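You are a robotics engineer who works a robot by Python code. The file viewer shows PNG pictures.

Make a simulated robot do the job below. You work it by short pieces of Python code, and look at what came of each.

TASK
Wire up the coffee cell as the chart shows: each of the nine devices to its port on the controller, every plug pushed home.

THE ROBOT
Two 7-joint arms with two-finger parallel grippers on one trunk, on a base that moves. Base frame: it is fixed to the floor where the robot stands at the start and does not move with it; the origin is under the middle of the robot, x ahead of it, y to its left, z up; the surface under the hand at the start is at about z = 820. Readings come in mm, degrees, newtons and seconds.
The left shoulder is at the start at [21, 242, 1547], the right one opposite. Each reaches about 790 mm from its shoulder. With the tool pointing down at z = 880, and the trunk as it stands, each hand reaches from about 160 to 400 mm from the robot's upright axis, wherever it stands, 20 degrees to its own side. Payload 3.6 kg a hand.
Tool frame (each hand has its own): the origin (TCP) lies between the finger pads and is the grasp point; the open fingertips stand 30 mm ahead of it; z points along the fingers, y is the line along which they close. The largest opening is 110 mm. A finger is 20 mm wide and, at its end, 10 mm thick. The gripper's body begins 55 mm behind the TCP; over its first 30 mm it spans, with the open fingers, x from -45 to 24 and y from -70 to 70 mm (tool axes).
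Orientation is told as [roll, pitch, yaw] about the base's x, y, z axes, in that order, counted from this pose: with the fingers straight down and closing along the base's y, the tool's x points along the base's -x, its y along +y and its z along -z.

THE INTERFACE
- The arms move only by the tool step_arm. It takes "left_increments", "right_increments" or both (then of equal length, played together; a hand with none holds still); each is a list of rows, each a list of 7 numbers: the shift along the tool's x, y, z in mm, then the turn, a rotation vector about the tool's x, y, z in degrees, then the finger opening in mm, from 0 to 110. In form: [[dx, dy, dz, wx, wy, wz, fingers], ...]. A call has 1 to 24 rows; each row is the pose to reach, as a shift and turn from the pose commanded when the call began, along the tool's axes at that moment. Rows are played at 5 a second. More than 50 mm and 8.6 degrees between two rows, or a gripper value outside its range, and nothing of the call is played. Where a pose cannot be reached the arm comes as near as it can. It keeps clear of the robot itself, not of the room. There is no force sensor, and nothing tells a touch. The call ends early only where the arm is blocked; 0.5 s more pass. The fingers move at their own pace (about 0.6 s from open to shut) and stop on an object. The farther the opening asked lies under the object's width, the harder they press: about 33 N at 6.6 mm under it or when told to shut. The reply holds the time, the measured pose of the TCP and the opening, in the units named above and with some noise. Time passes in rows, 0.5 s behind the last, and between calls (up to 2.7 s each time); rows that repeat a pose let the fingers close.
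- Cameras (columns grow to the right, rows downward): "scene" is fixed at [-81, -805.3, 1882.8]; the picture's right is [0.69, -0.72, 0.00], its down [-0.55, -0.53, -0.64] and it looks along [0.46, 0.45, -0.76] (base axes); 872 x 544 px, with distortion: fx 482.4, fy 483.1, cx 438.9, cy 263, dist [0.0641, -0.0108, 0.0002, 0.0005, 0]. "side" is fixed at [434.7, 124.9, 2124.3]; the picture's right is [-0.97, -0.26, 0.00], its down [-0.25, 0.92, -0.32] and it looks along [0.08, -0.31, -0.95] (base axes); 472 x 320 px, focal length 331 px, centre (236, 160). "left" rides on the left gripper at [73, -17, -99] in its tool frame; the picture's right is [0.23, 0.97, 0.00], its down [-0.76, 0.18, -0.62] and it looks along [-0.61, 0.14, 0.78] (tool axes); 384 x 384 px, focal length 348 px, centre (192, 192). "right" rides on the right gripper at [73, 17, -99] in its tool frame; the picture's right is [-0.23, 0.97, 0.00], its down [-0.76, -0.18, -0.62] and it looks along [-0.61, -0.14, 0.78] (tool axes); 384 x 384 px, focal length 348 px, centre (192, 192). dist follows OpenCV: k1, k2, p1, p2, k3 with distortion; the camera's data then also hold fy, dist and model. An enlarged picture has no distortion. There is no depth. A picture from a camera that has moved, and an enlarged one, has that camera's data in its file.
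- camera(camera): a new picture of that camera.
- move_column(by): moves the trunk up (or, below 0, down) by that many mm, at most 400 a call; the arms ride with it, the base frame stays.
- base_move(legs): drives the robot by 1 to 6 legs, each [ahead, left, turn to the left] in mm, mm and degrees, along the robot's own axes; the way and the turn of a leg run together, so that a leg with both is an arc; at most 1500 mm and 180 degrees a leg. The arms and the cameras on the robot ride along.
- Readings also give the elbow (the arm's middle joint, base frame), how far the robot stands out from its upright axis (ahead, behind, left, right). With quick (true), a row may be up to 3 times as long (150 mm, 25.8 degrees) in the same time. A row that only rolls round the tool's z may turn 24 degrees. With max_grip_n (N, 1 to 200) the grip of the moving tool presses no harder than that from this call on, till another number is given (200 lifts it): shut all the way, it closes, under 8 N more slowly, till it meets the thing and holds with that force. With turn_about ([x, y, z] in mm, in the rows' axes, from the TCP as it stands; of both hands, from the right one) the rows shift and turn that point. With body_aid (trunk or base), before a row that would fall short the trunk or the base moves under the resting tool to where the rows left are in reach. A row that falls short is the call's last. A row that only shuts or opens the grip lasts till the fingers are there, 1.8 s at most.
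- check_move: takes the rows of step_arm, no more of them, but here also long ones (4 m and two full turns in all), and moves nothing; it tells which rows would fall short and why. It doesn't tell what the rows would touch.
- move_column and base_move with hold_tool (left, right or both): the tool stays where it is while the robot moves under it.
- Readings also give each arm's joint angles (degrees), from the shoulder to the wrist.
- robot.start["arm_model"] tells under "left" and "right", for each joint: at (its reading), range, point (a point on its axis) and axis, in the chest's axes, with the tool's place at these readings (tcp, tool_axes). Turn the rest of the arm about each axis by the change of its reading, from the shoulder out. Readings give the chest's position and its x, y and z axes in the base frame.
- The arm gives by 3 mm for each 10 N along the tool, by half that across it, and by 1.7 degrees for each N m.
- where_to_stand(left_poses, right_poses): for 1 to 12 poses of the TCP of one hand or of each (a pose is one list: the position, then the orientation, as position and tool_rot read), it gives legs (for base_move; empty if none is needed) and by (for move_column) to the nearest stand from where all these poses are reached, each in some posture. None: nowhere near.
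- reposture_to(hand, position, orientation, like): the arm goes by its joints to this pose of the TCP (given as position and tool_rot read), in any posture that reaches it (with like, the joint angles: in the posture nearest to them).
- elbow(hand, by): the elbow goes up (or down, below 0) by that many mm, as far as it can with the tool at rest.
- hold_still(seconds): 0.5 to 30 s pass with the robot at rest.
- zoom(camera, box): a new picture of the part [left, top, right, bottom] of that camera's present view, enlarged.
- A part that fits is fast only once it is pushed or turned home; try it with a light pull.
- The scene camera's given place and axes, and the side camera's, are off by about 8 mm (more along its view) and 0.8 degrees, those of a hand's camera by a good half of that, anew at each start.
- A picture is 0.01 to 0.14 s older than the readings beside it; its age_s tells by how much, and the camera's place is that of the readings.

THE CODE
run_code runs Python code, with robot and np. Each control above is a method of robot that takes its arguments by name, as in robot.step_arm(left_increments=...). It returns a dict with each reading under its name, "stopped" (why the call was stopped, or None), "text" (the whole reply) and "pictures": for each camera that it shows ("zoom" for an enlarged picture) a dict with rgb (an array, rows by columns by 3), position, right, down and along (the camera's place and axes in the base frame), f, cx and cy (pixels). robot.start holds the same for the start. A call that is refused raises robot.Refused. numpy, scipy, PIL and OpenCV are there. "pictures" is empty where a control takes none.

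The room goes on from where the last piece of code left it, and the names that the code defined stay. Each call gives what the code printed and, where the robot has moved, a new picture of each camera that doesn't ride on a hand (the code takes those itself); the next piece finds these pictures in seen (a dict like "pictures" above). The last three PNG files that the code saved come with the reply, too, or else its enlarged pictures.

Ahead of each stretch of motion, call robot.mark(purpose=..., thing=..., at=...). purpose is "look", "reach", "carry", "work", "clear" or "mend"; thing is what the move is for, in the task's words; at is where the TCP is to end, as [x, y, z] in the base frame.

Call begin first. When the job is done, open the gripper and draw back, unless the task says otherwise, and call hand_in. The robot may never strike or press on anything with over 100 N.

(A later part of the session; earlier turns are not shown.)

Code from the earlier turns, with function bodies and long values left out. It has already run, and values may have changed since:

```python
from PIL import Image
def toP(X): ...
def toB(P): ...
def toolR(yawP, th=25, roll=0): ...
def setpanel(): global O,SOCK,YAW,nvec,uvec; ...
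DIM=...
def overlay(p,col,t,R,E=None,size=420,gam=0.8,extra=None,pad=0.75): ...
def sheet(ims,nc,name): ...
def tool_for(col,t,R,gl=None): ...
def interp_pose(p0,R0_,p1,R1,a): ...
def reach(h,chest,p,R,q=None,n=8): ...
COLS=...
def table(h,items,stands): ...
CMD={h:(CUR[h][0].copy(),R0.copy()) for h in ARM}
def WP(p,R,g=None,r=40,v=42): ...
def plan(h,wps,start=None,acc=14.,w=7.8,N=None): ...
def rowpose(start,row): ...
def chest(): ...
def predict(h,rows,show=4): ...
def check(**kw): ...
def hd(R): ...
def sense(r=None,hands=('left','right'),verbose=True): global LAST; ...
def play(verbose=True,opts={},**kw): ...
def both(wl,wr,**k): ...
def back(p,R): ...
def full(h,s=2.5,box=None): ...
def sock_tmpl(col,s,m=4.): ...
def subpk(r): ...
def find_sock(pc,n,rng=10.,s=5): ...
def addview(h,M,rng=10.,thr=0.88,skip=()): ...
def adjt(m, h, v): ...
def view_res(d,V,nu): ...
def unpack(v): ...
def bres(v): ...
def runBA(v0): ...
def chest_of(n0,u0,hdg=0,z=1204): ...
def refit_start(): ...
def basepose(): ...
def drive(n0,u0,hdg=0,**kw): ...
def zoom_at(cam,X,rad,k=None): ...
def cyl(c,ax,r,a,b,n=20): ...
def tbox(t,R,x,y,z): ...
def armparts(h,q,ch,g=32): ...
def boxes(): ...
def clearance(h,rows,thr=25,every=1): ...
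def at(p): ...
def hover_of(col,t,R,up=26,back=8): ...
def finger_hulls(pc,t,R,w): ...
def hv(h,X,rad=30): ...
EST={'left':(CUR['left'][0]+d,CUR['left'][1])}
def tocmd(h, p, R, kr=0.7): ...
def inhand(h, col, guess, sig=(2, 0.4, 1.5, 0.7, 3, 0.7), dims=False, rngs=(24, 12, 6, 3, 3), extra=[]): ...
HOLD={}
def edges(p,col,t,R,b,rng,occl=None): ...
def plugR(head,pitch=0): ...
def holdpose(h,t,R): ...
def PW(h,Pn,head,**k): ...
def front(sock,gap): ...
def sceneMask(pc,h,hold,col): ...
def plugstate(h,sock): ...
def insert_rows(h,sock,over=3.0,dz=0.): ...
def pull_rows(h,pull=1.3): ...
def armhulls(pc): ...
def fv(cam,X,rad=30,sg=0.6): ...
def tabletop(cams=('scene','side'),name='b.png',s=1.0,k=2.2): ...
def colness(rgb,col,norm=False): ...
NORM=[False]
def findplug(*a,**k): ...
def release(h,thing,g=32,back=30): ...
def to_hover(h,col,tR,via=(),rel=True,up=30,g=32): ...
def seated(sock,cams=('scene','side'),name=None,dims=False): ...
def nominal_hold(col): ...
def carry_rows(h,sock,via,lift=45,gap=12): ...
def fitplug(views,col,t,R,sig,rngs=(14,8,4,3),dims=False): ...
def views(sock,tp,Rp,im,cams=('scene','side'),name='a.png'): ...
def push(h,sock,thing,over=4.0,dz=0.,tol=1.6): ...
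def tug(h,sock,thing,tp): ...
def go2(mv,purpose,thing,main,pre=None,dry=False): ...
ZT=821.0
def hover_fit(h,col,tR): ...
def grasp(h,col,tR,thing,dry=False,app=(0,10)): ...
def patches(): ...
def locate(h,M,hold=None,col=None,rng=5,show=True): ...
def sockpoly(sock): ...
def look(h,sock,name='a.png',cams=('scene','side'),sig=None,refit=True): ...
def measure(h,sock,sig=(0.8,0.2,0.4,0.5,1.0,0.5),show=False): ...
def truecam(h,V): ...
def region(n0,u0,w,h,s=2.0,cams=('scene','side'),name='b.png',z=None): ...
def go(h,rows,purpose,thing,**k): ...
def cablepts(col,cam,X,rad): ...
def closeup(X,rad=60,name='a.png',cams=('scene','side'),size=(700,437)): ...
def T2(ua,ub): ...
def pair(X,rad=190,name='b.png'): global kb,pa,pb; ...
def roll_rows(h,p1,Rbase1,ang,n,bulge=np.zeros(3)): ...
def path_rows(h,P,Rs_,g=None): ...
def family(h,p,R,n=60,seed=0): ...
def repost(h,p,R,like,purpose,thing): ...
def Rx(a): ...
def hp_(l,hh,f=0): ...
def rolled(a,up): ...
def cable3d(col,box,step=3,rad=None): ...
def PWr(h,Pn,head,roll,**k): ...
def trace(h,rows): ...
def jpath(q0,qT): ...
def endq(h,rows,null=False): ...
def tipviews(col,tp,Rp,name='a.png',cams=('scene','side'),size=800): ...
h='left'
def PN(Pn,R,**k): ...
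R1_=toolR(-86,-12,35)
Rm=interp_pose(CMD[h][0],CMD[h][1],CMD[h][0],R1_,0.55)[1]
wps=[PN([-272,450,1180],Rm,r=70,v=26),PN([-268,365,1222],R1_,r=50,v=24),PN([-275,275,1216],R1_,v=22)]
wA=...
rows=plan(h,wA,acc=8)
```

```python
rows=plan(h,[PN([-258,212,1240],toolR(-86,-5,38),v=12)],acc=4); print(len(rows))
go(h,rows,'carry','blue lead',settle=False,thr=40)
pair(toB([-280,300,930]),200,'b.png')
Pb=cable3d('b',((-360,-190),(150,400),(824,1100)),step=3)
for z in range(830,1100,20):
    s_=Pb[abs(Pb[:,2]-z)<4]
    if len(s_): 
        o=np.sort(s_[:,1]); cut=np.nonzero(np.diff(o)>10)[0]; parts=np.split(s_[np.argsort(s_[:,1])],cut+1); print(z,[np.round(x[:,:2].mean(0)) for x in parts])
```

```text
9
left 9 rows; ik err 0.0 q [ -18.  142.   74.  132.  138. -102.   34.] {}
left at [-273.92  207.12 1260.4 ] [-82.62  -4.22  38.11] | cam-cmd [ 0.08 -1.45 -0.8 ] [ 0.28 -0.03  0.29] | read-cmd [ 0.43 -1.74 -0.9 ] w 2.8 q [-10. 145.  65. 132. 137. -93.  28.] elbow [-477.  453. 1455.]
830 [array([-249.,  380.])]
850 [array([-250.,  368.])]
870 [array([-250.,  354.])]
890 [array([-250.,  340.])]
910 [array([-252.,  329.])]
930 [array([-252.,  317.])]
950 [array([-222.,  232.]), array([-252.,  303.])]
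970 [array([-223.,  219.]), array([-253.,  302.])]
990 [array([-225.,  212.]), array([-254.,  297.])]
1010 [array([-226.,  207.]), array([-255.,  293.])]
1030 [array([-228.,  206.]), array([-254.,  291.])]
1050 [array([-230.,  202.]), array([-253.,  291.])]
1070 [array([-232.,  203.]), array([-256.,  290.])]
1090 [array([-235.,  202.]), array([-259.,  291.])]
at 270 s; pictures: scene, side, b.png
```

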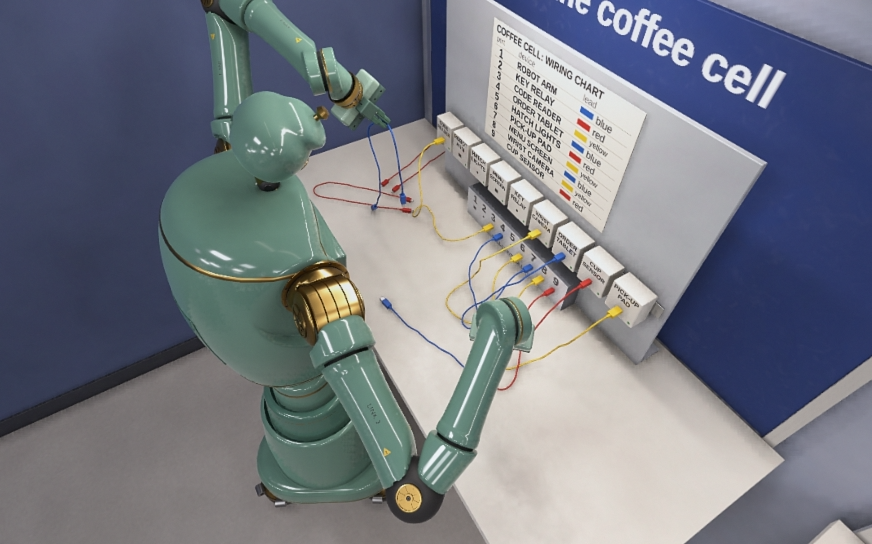

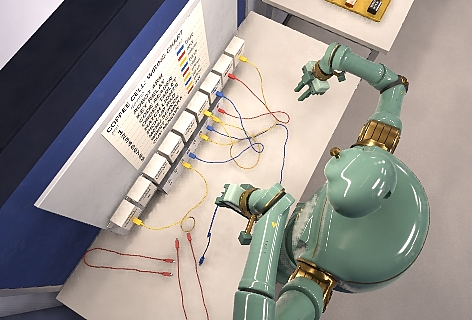

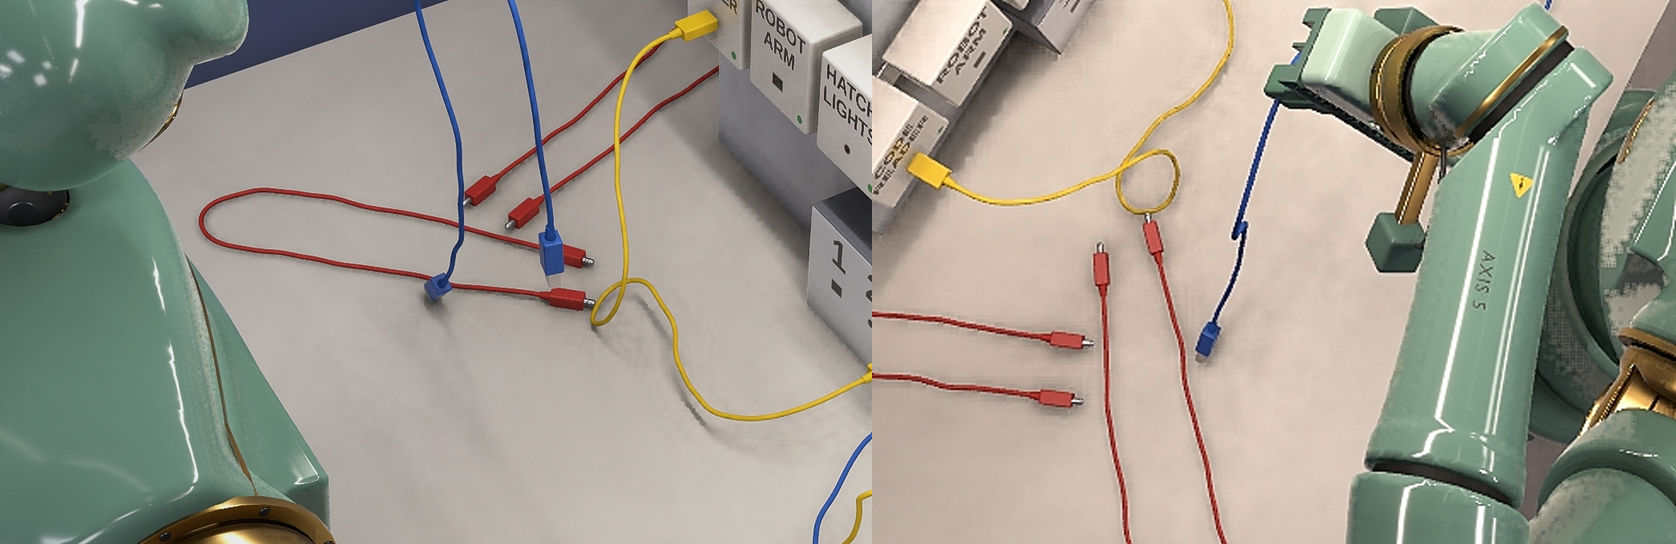

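```python
rows=plan(h,[PN([-250,215,1268],toolR(-86,-8,48),v=9)],acc=4); print(len(rows))
go(h,rows,'carry','blue lead',settle=True,thr=40)
pair(toB([-260,280,930]),200,'b.png')
def hang():
    Pb=cable3d('b',((-360,-170),(150,420),(824,1100)),step=3)
    for z in range(830,1100,30):
        s_=Pb[abs(Pb[:,2]-z)<4]
        if len(s_): 
            o=np.sort(s_[:,1]); cut=np.nonzero(np.diff(o)>10)[0]; parts=np.split(s_[np.argsort(s_[:,1])],cut+1); print(z,[np.round(x[:,:2].mean(0)) for x in parts])
hang()
```

```text
9
left 10 rows; ik err 0.0 q [ -15.  143.   74.  133.  134. -106.   40.] {}
left at [-269.51  208.68 1283.55] [-79.79  -5.4   48.33] | cam-cmd [-0.24 -1.16 -2.34] [ 0.05 -0.06  0.24] | read-cmd [ 0.74 -2.57 -2.69] w 2.8 q [ -6. 147.  65. 133. 132. -95.  34.] elbow [-489.  442. 1465.]
830 [array([-249.,  314.])]
860 [array([-251.,  310.])]
890 [array([-250.,  307.])]
920 [array([-252.,  300.])]
950 [array([-252.,  290.])]
980 [array([-251.,  286.])]
1010 [array([-215.,  220.]), array([-252.,  284.])]
1040 [array([-217.,  212.]), array([-250.,  282.])]
1070 [array([-221.,  210.]), array([-249.,  284.])]
at 273 s; pictures: scene, side, b.png
```

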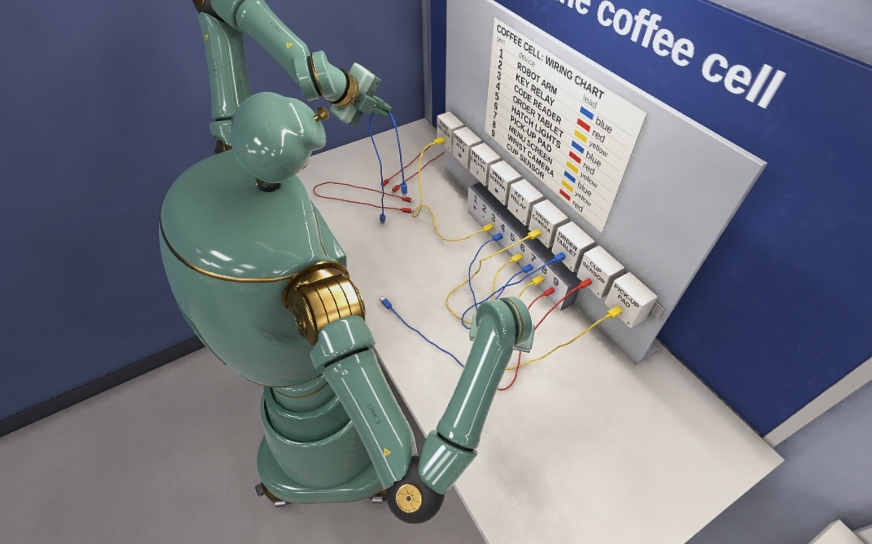

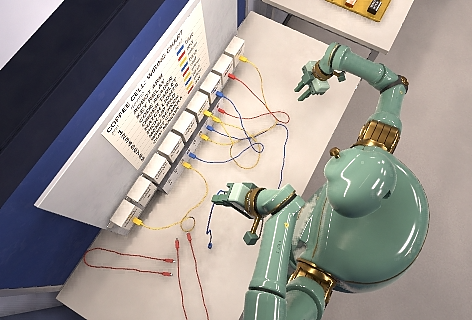

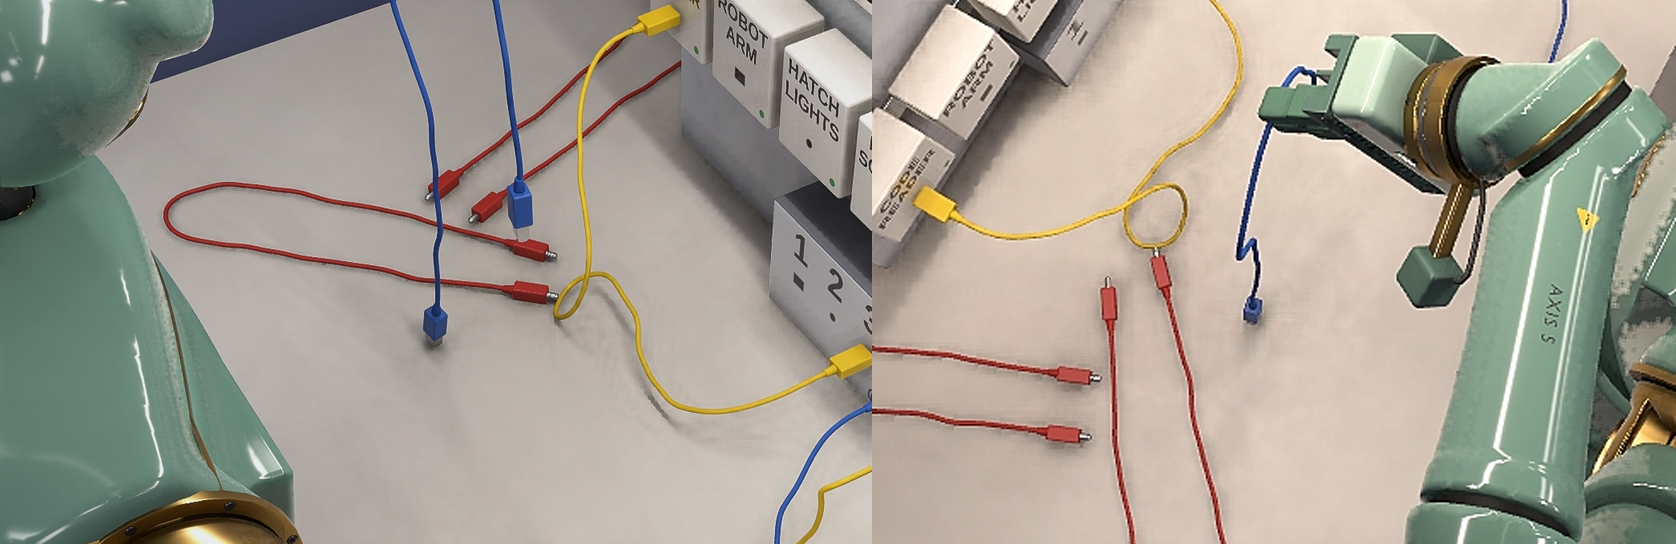

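```python
wA=[PN([-252,288,1263],toolR(-86,-6,43),r=35,v=24),PN([-285,332,1190],toolR(-88,-3,22),r=40,v=32),PN([-328,345,1085],toolR(-90,0,2),r=30,v=32),
    PN([-343,455,1020],toolR(-90,0,0),r=50,v=36),PN([-350,540,925],toolR(-90,0,0),r=45,v=36),PN([-350,562,846],toolR(-90,0,0),v=30)]
rows=plan(h,wA,acc=9); print(len(rows))
go(h,rows,'carry','blue lead',settle=len(rows)<24,thr=15)
region(-60,740,540,400,1.6,name='a.png')
```

```text
23
left 24 rows; ik err 0.0 q [ -28.   58.   31.  114.  100. -113.  -47.] {}
left at [-352.27  560.51  871.36] [-89.91  -0.23   0.19] | cam-cmd [-2.57 -0.88 -1.64] [ 0.18 -0.24  0.09] | read-cmd [-1.15 -1.15 -1.8 ] w 2.8 q [ -15.   44.   32.  115.  102. -136.  -42.] elbow [-631.  520.  990.]
at 278 s; pictures: scene, side, a.png
```

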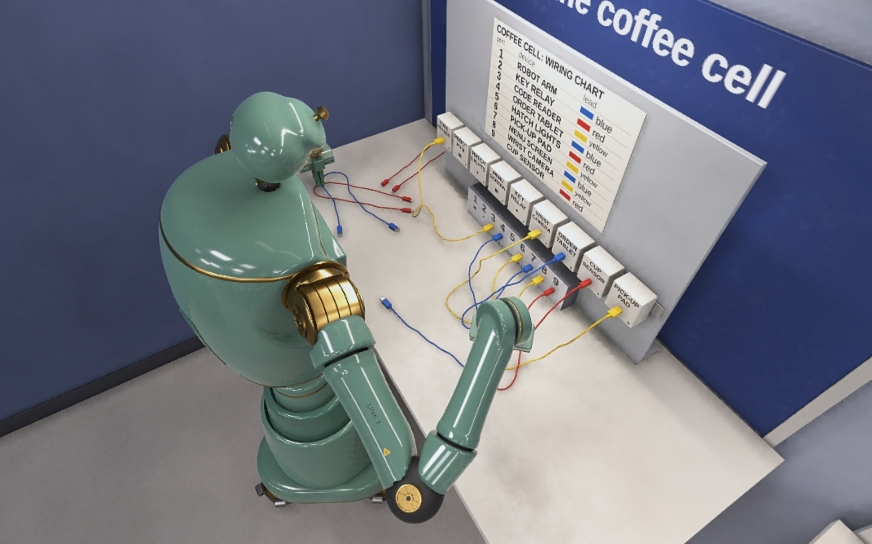

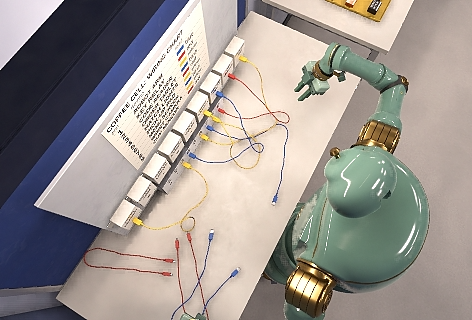

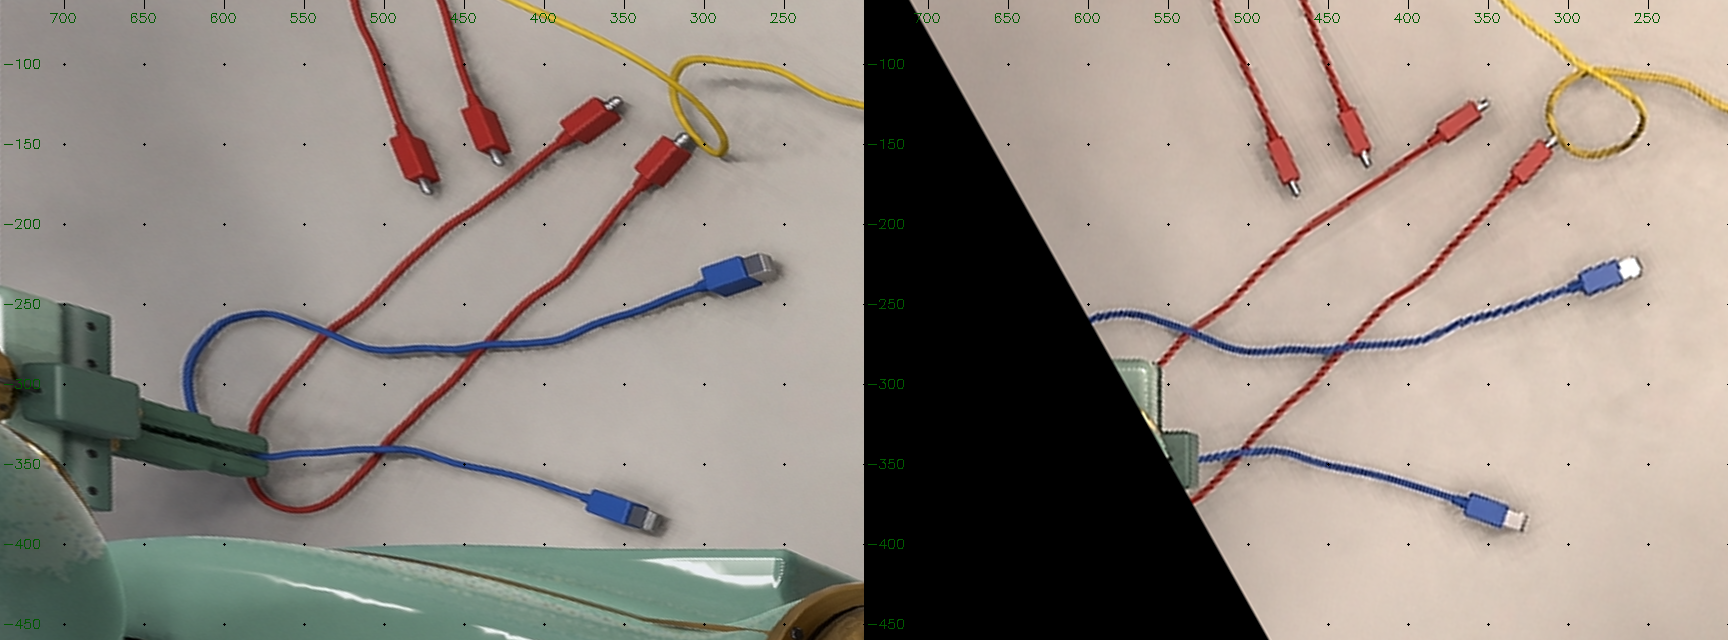

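```python
def bothfits(col,nu,head,cams=('scene','side')):
    t,R=findplug(col,nu,head,cams=cams); b=DIM[col]['b']; Vs=[fv(c,t-R[:,0]*8,35) for c in cams]; ims=[]; NORM[0]=True
    for rl in (0,90):
        t0=t.copy(); t0[2]=ZT+(b[2] if rl==0 else b[1])/2
        tt,RR,E,info=fitplug(Vs,col,t0,R@Rx(rl),[3,3,0.2,0.5,0.5,5] if rl==0 else [3,0.2,3,0.5,5,0.5],rngs=(6,4,3,3)); print(rl,info['med'],info['n'])
        ims+=[overlay(v[0],col,tt,RR,e,400,pad=0.8) for v,e in zip(Vs,E)]
    NORM[0]=False; return (t,R),ims
tRa,i1=bothfits('b',(-232,280),-70); tRb,i2=bothfits('b',(-378,350),-110); sheet(i1+i2,4,'a.png')
```

```text
plug front [-229.96  267.42  827.22] heading,pitch,roll [-71.28   0.06   0.05] n [70, 74] med 0.22
0 0.23764965700740284 [70, 74]
90 0.5411373823877119 [71, 72]
plug front [-383.32  339.1   827.28] heading,pitch,roll [-109.2     0.04   -0.19] n [69, 60] med 0.51
0 0.39956005861330396 [69, 60]
90 1.4477253892269994 [70, 59]
at 278 s; pictures: a.png
```

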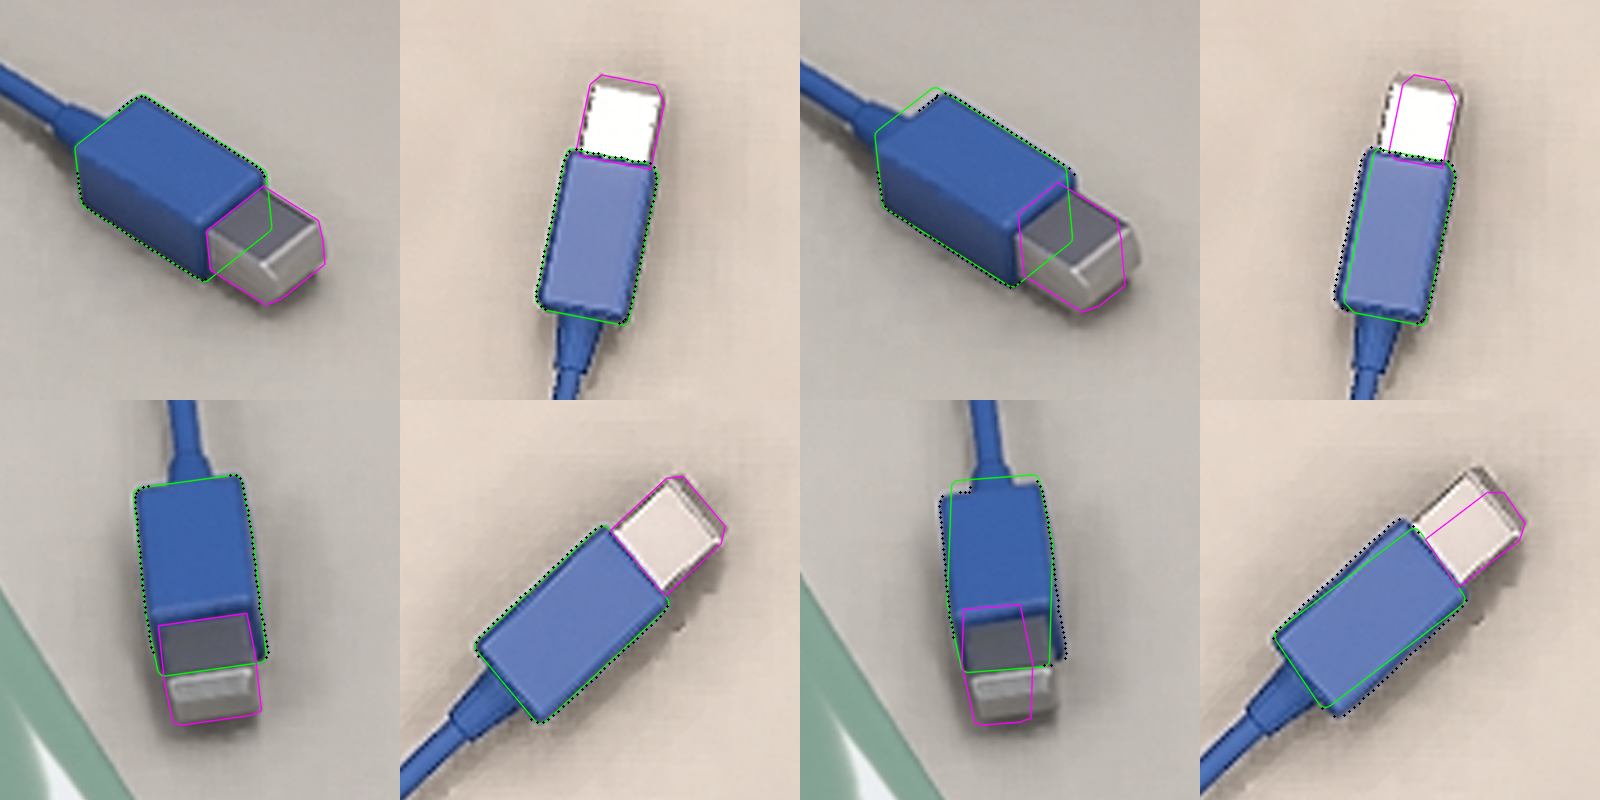

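```python
tR0=tRa
rows=to_hover(h,'b',tR0,via=[WP(toB([-310,450,945]),toolR(-82,12),r=60,v=44)],rel=True,up=25,g=30)
go(h,rows,'reach','blue plug for the robot arm',thr=30)
tR,im=hover_fit(h,'b',tR0); Image.fromarray(im).save('a.png')
```

```text
left 13 rows; ik err 0.0 q [ 24.  58. -32. 120.  96. -88.  -5.] {('fing', 'table'): (22.0, 0)}
left at [-241.9   299.94  878.4 ] [-71.15  24.95  -0.15] | cam-cmd [-0.79 -0.63 -0.75] [0.09 0.19 0.06] | read-cmd [-0.61 -1.4  -2.65] w 29.9 q [  13.   39.   -9.  121.   98. -116.   -1.] elbow [-518.  485.  960.]
hover fit (plug frame) [ 1.52 -0.16  0.54 -0.1  -0.48 -0.44] n [150] 0.37
at 281 s; pictures: scene, side, a.png
```

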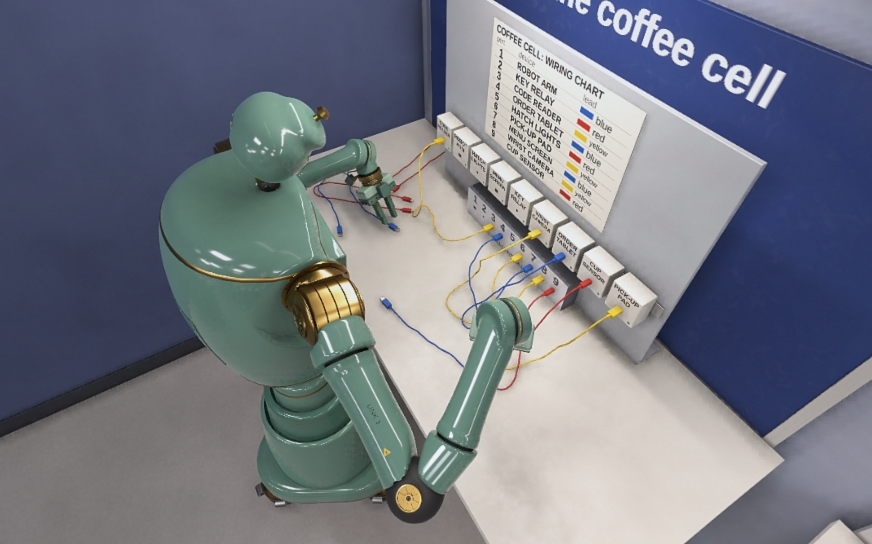

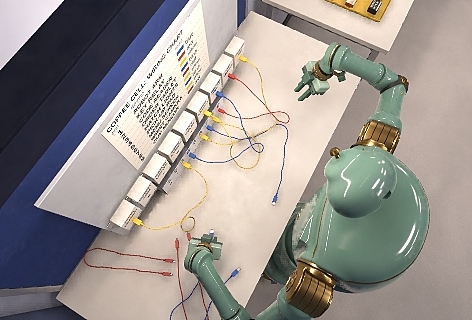

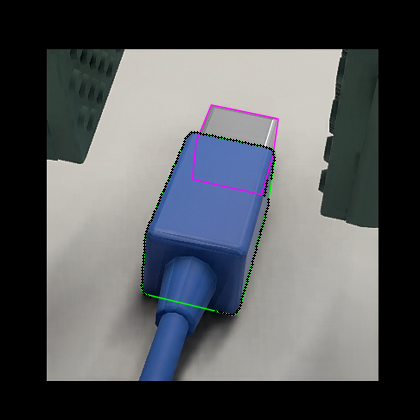

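```python
im=grasp(h,'b',tR,'blue plug for the robot arm')
rows=carry_rows(h,'ROBOT',[PW(h,[-190,255,975],-32,r=60,v=44),PW(h,[-95,273,1012],-3,r=25,v=36)],lift=45)
go(h,rows,'carry','blue plug for the robot arm')
tp,Rp=look(h,'ROBOT'); tipviews('b',tp,Rp,'b.png')
```

```text
left 6 rows; ik err 0.0 q [ 17.  47. -21. 117.  93. -98.  -7.] {('fing', 'table'): (1.0, 3)}
left at [-237.09  293.2   852.35] [-71.71  24.93   0.21] | cam-cmd [ 0.61  0.52 -1.02] [ 0.15 -0.05  0.14] | read-cmd [-0.39 -1.12 -2.27] w 13.7 q [  12.   34.  -10.  117.   93. -114.   -6.] elbow [-523.  466.  944.]
hold vs nominal [-0.35  0.08  0.95  0.04 -0.18 -0.36] n [38] 0.33
left 16 rows; ik err 0.0 q [  81.   42.  -67.   97.   93. -106.   84.] {('fing', 'table'): (9.0, 0)}
left at [ -49.79  279.7  1027.25] [ 0.52 24.86  0.34] | cam-cmd [ 1.76  1.11 -1.37] [ 0.33 -0.13  0.31] | read-cmd [ 0.37  0.15 -2.12] w 13.7 q [  62.   30.  -37.   97.   88. -130.   84.] elbow [-329.  435. 1059.]
locate [('CODEled', 0.98), ('CODEt1', 0.98), ('ROBOTled', 0.99), ('ROBOTt1', 0.99), ('P1d', 0.99)] shift(n,u,z) [-2.03 -1.2   0.14] [-0.01  0.2   0.08] sd [0.14 0.1  0.09] res 1.5
in-hand change [ 0.07 -0.03 -0.02 -0.08 -0.28 -0.08] n [40] med 0.2
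ROBOT front-socket [-25.08   3.63  -3.66] tip [-12.08   3.7   -3.64] yaw,pitch(up),roll [0.31 0.13 0.21] | est-cmd [-0.61  0.31 -1.23]
at 286 s; pictures: scene, side, a.png, b.png
```

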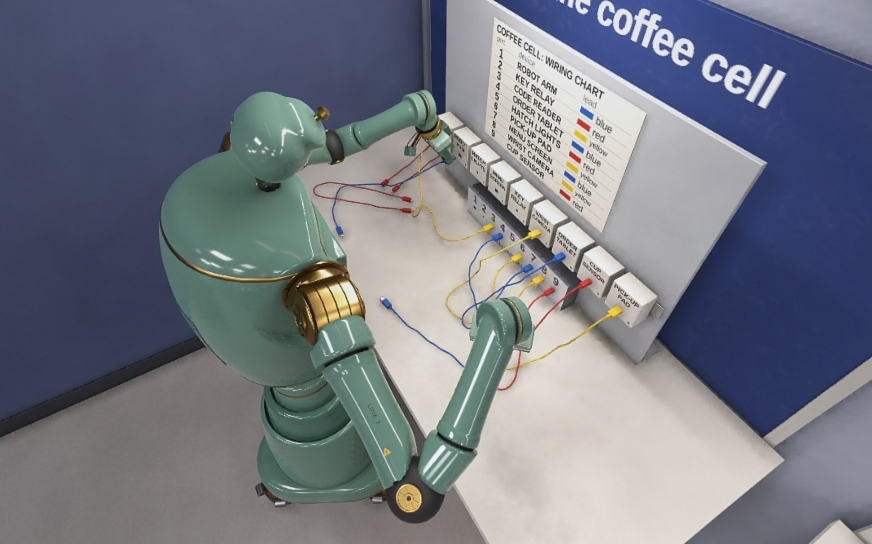

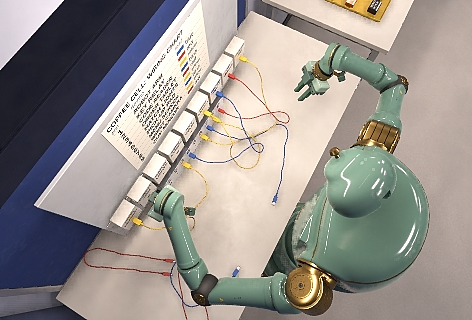

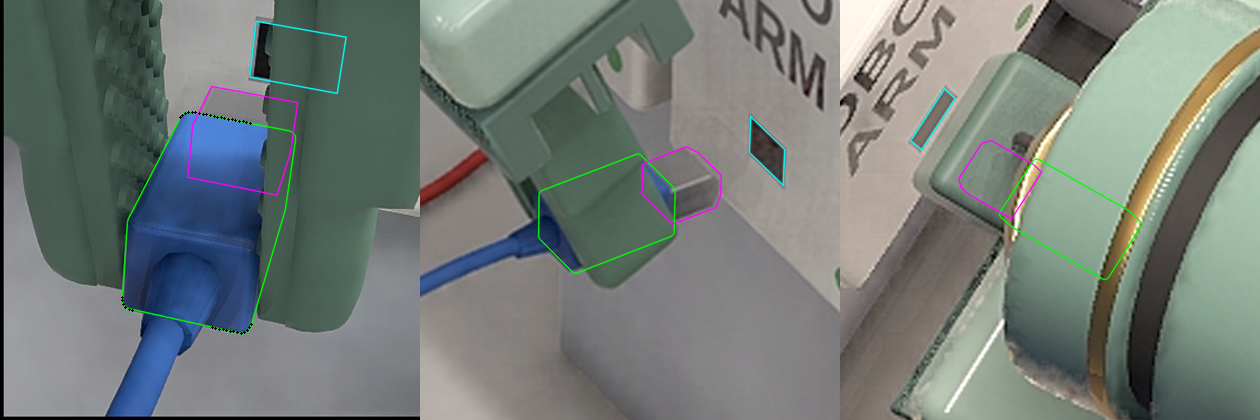

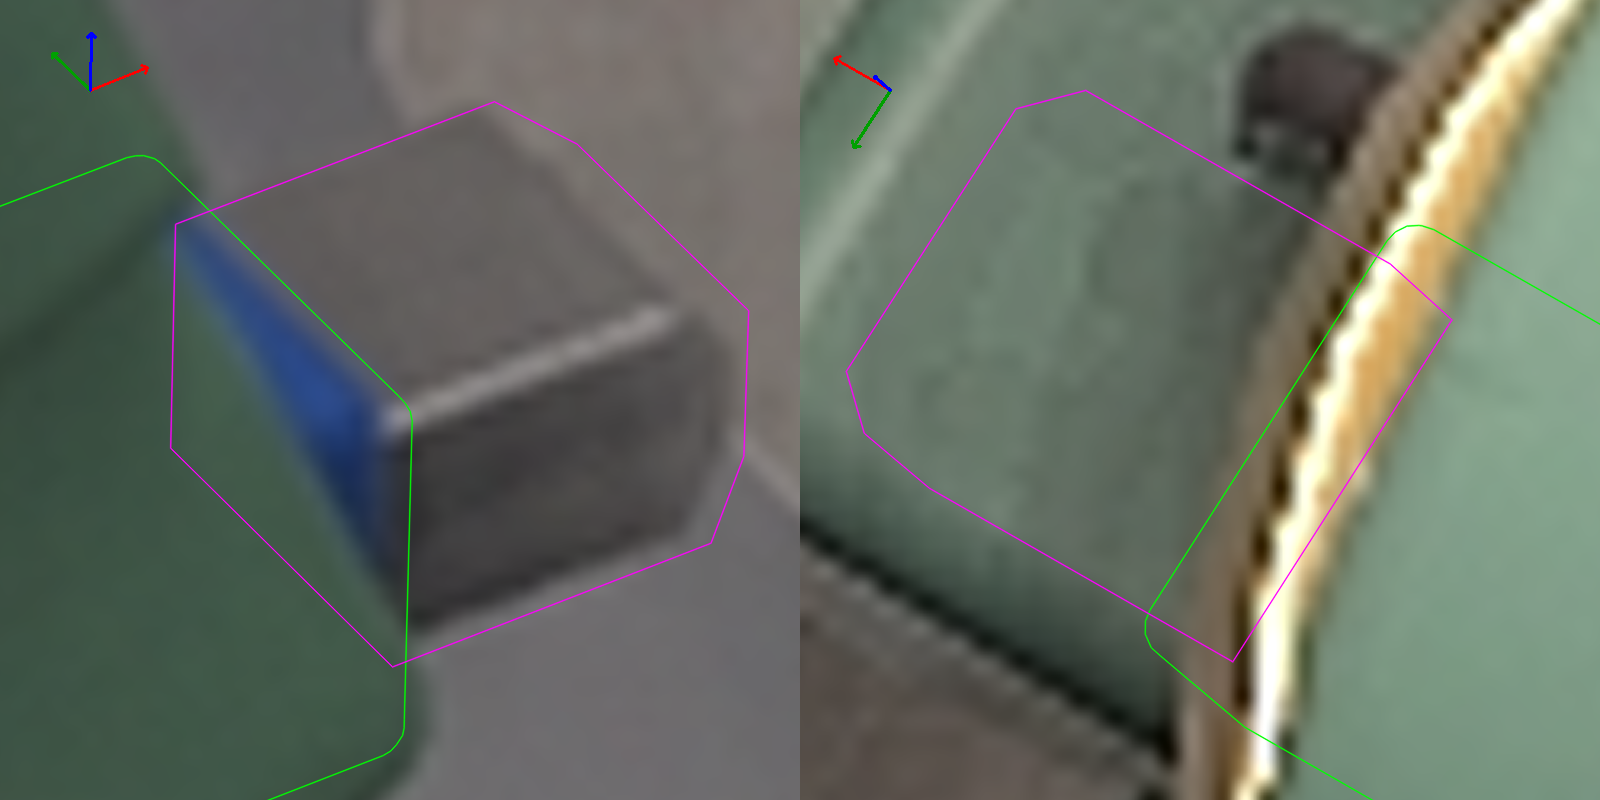

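```python
def insert_rows(h,sock,over=3.0,dz=0.):
    L=DIM[COLS[sock]]['t'][0]; s0=toP(SOCK[sock])+[0,0,dz]; a,Q=HOLD[h]; e=toP(EST[h][0]+EST[h][1]@a)-s0; lead=5+0.5*min(np.hypot(e[1],e[2]),6)
    def C(nn,**k): return WP(*tocmd(h,*holdpose(h,toB(s0+[nn,0,0]),plugR(0)),kr=1.0),**k)
    rows=plan(h,[C(-L-min(lead,-e[0]-L-2),r=2,v=5),C(over,v=4.5)],acc=6); return np.vstack([rows,rows[-1]])
ok=push(h,'ROBOT','blue plug into the robot arm',over=6.3,dz=-0.25,tol=1.9)
tipviews('b',SOCK['ROBOT'],plugR(0),'b.png',size=600)
```

```text
left 9 rows; ik err 0.0 q [  80.   36.  -62.   88.   91. -107.   78.] {('fing', 'ROBOT'): (-1.6, 7)}
in-hand change [ 0.06 -0.01 -0.3  -0.1   0.58 -0.09] n [38] med 0.17
ROBOT front-socket [ 0.95 -0.23  0.  ] tip [13.94 -0.27 -0.27] yaw,pitch(up),roll [-0.18 -1.19 -0.3 ] | est-cmd [-5.74  0.23 -0.39]
arm gave [-5.13 -0.09  0.84]
in-hand change [ 0.07 -0.02 -0.3  -0.06  0.51 -0.1 ] n [38] med 0.19
ROBOT front-socket [ 0.87 -0.29  0.01] tip [13.87 -0.32 -0.13] yaw,pitch(up),roll [-0.11 -0.61 -0.21] | est-cmd [ 0.57  0.19 -1.46]
plug moved [-0.07 -0.07  0.01] arm gave [ 1.18 -0.12 -0.23]
FAST
at 289 s; pictures: scene, side, a.png, b.png
```

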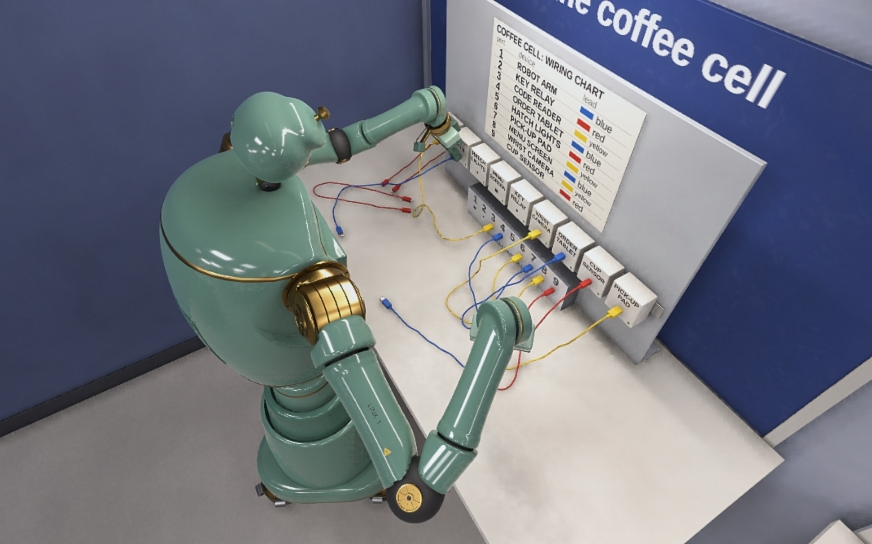

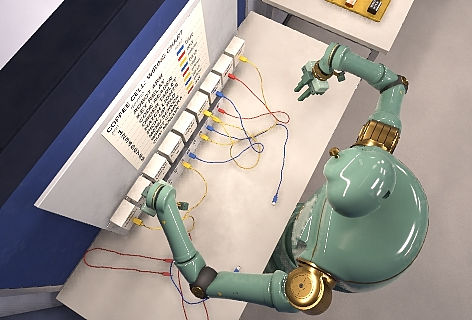

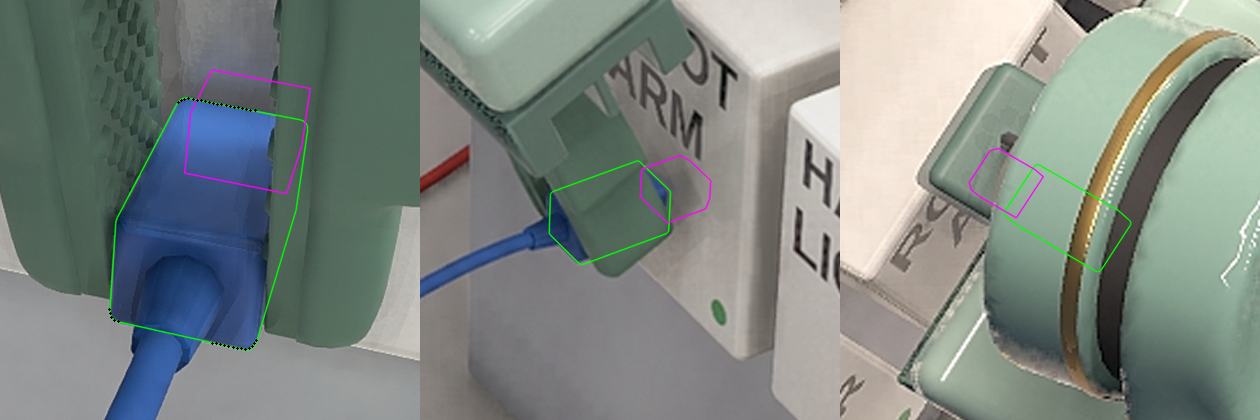

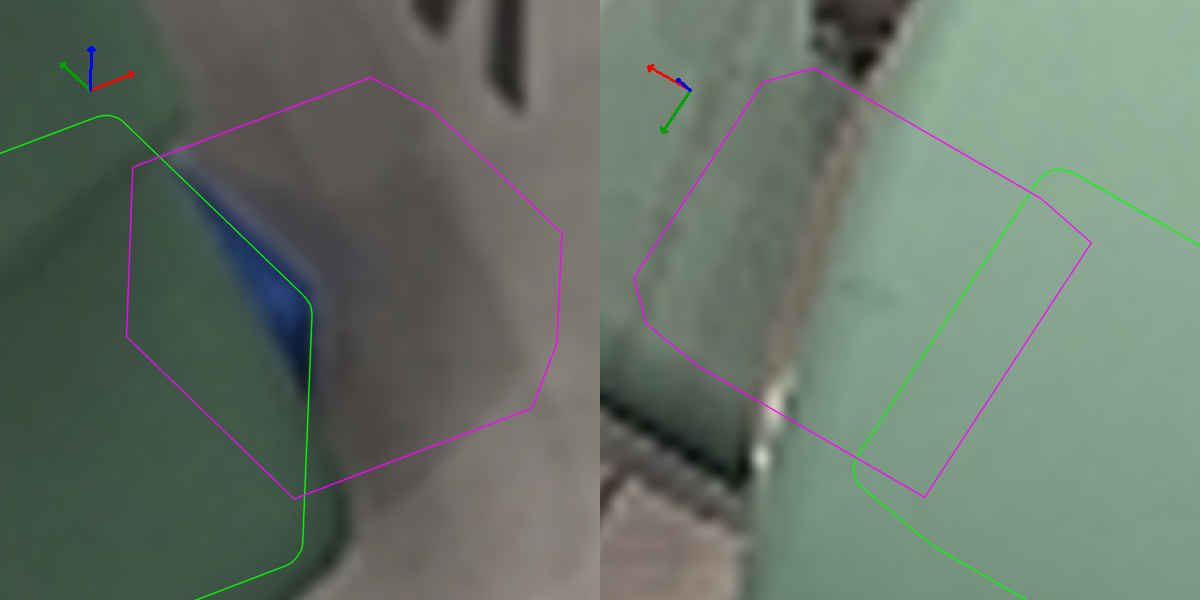

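```python
tR0=findplug('b',(-378,350),-110,cams=('scene',))
rows=to_hover(h,'b',tR0,via=[WP(toB([-135,280,1075]),toolR(-15,25),r=50,v=44),WP(toB([-300,350,990]),toolR(-80,25),r=60,v=45)],rel=True,up=30,g=30)
go(h,rows,'reach','blue plug for port 1',thr=30,settle=len(rows)<24)
a=seated('ROBOT')
tR,im=hover_fit(h,'b',tR0); sheet(a+[im],3,'a.png')
region(-20,640,540,420,1.6,name='b.png')
```

```text
plug front [-381.78  335.24  827.3 ] heading,pitch,roll [-94.52   0.03   0.04] n [67] med 0.26
left 19 rows; ik err 0.0 q [ 33.  95. -64. 133. 105. -53. -50.] {('fing', 'CODE'): (26.6, 0), ('fing', 'ROBOT'): (5.0, 0), ('fing', 'HATCH'): (25.4, 0), ('fing', 'plugROBOT'): (-6.1, 0), ('fing', 'table'): (26.9, 17)}
left at [-379.59  371.04  878.1 ] [-94.47  25.05   0.29] | cam-cmd [-0.38  0.84 -1.15] [-0.09 -0.2   0.18] | read-cmd [-0.45 -0.78 -3.05] w 29.9 q [ -16.   34.   22.  133.  121. -138.  -23.] elbow [-648.  478.  961.]
ROBOT seat offset [ 0.04  0.04  0.4   0.06  1.31  0.76  0.   -0.   -0.  ] sd [0.11 0.15 0.21] n [100, 86]
hover fit (plug frame) [ 0.08  0.13  0.46 -0.06 -0.39  0.21] n [150] 0.28
at 293 s; pictures: scene, side, a.png, b.png
```

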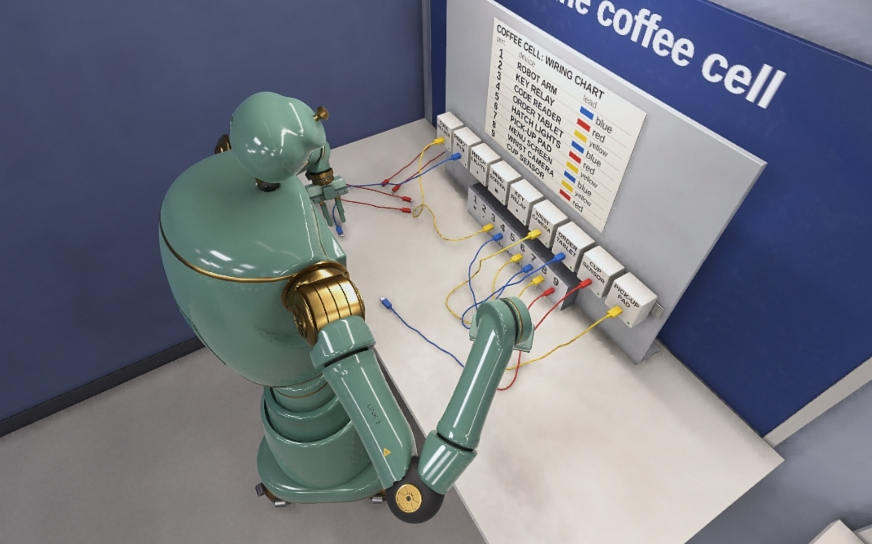

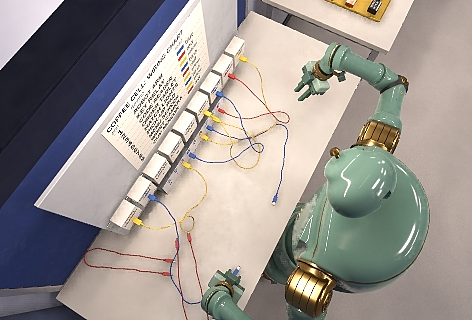

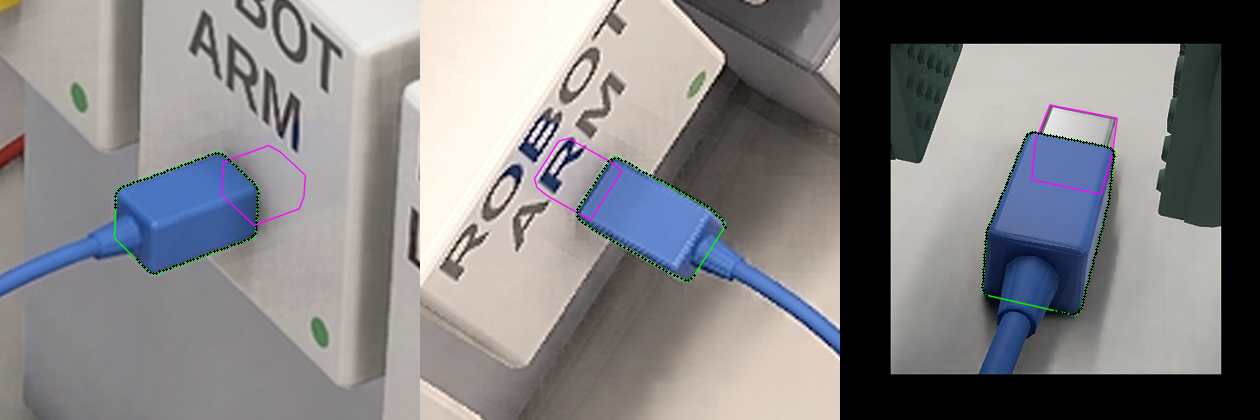

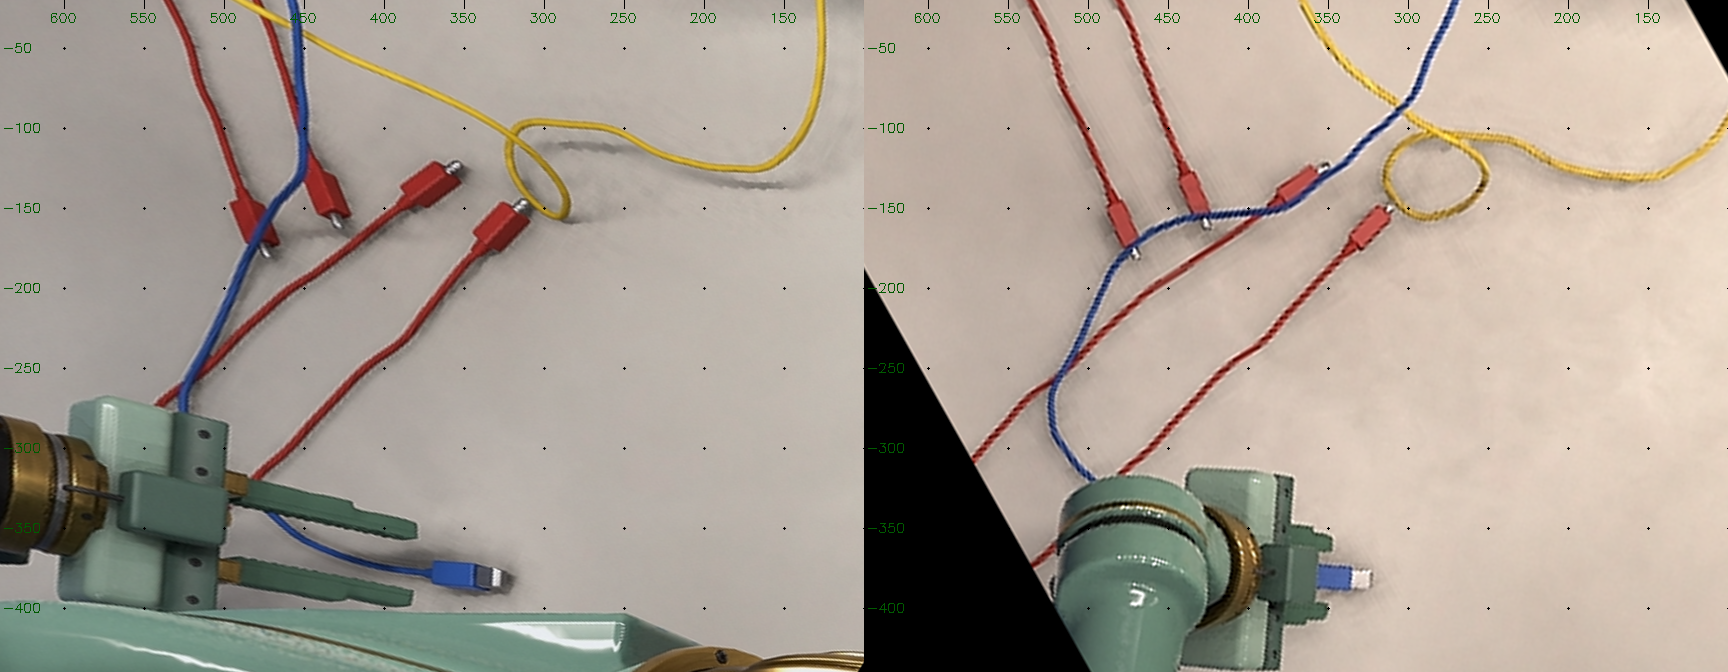

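```python
im=grasp(h,'b',tR,'blue plug for port 1')
rows=carry_rows(h,'P1',[PW(h,[-330,290,915],-88,r=50,v=42),PW(h,[-275,150,990],-70,r=60,v=46),PW(h,[-235,55,985],-50,r=50,v=44),PW(h,[-160,135,925],-14,r=45,v=44),PW(h,[-95,183,882],-1,r=20,v=34)],lift=0)
print(len(rows)); go(h,rows,'carry','blue plug for port 1',settle=len(rows)<24,thr=30)
tp,Rp=look(h,'P1')
region(-20,640,540,420,1.6,name='b.png')
```

```text
left 6 rows; ik err 0.0 q [ -23.   52.   11.  131.  106. -103.  -37.] {('fing', 'table'): (1.4, 3)}
left at [-378.92  360.64  853.67] [-94.32  24.8   -0.3 ] | cam-cmd [-0.1  -0.88 -0.09] [ 0.21  0.05 -0.01] | read-cmd [-0.45 -2.96 -0.86] w 14.0 q [ -15.   30.   19.  131.  115. -138.  -26.] elbow [-650.  457.  946.]
hold vs nominal [-1.3   0.04  0.75  0.03 -0.44 -0.28] n [41] 0.54
21
left 22 rows; ik err 0.0 q [ 72.  27. -76.  87.  74. -93.  87.] {('fing', 'table'): (7.5, 0), ('fing', 'ctrl'): (28.7, 20)}
left at [-49.69 184.45 898.14] [ 0.46 24.43  0.29] | cam-cmd [0.7  1.19 0.32] [0.31 0.05 0.31] | read-cmd [ 1.46  0.51 -0.13] w 13.9 q [  54.   18.  -48.   87.   63. -109.   79.] elbow [-340.  370. 1009.]
locate [('P1d', 0.98), ('P2', 1.0), ('P2d', 0.99)] shift(n,u,z) [-0.91  0.43  1.08] [0.05 0.1  0.03] sd [0.4  0.15 0.18] res 3.2
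in-hand change [ 0.11 -0.04  0.14 -0.11 -0.75  0.05] n [42] med 0.65
P1 front-socket [-24.93   1.69   2.67] tip [-11.93   1.78   2.79] yaw,pitch(up),roll [0.38 0.52 0.21] | est-cmd [-0.53  1.75  1.4 ]
at 300 s; pictures: scene, side, a.png, b.png
```

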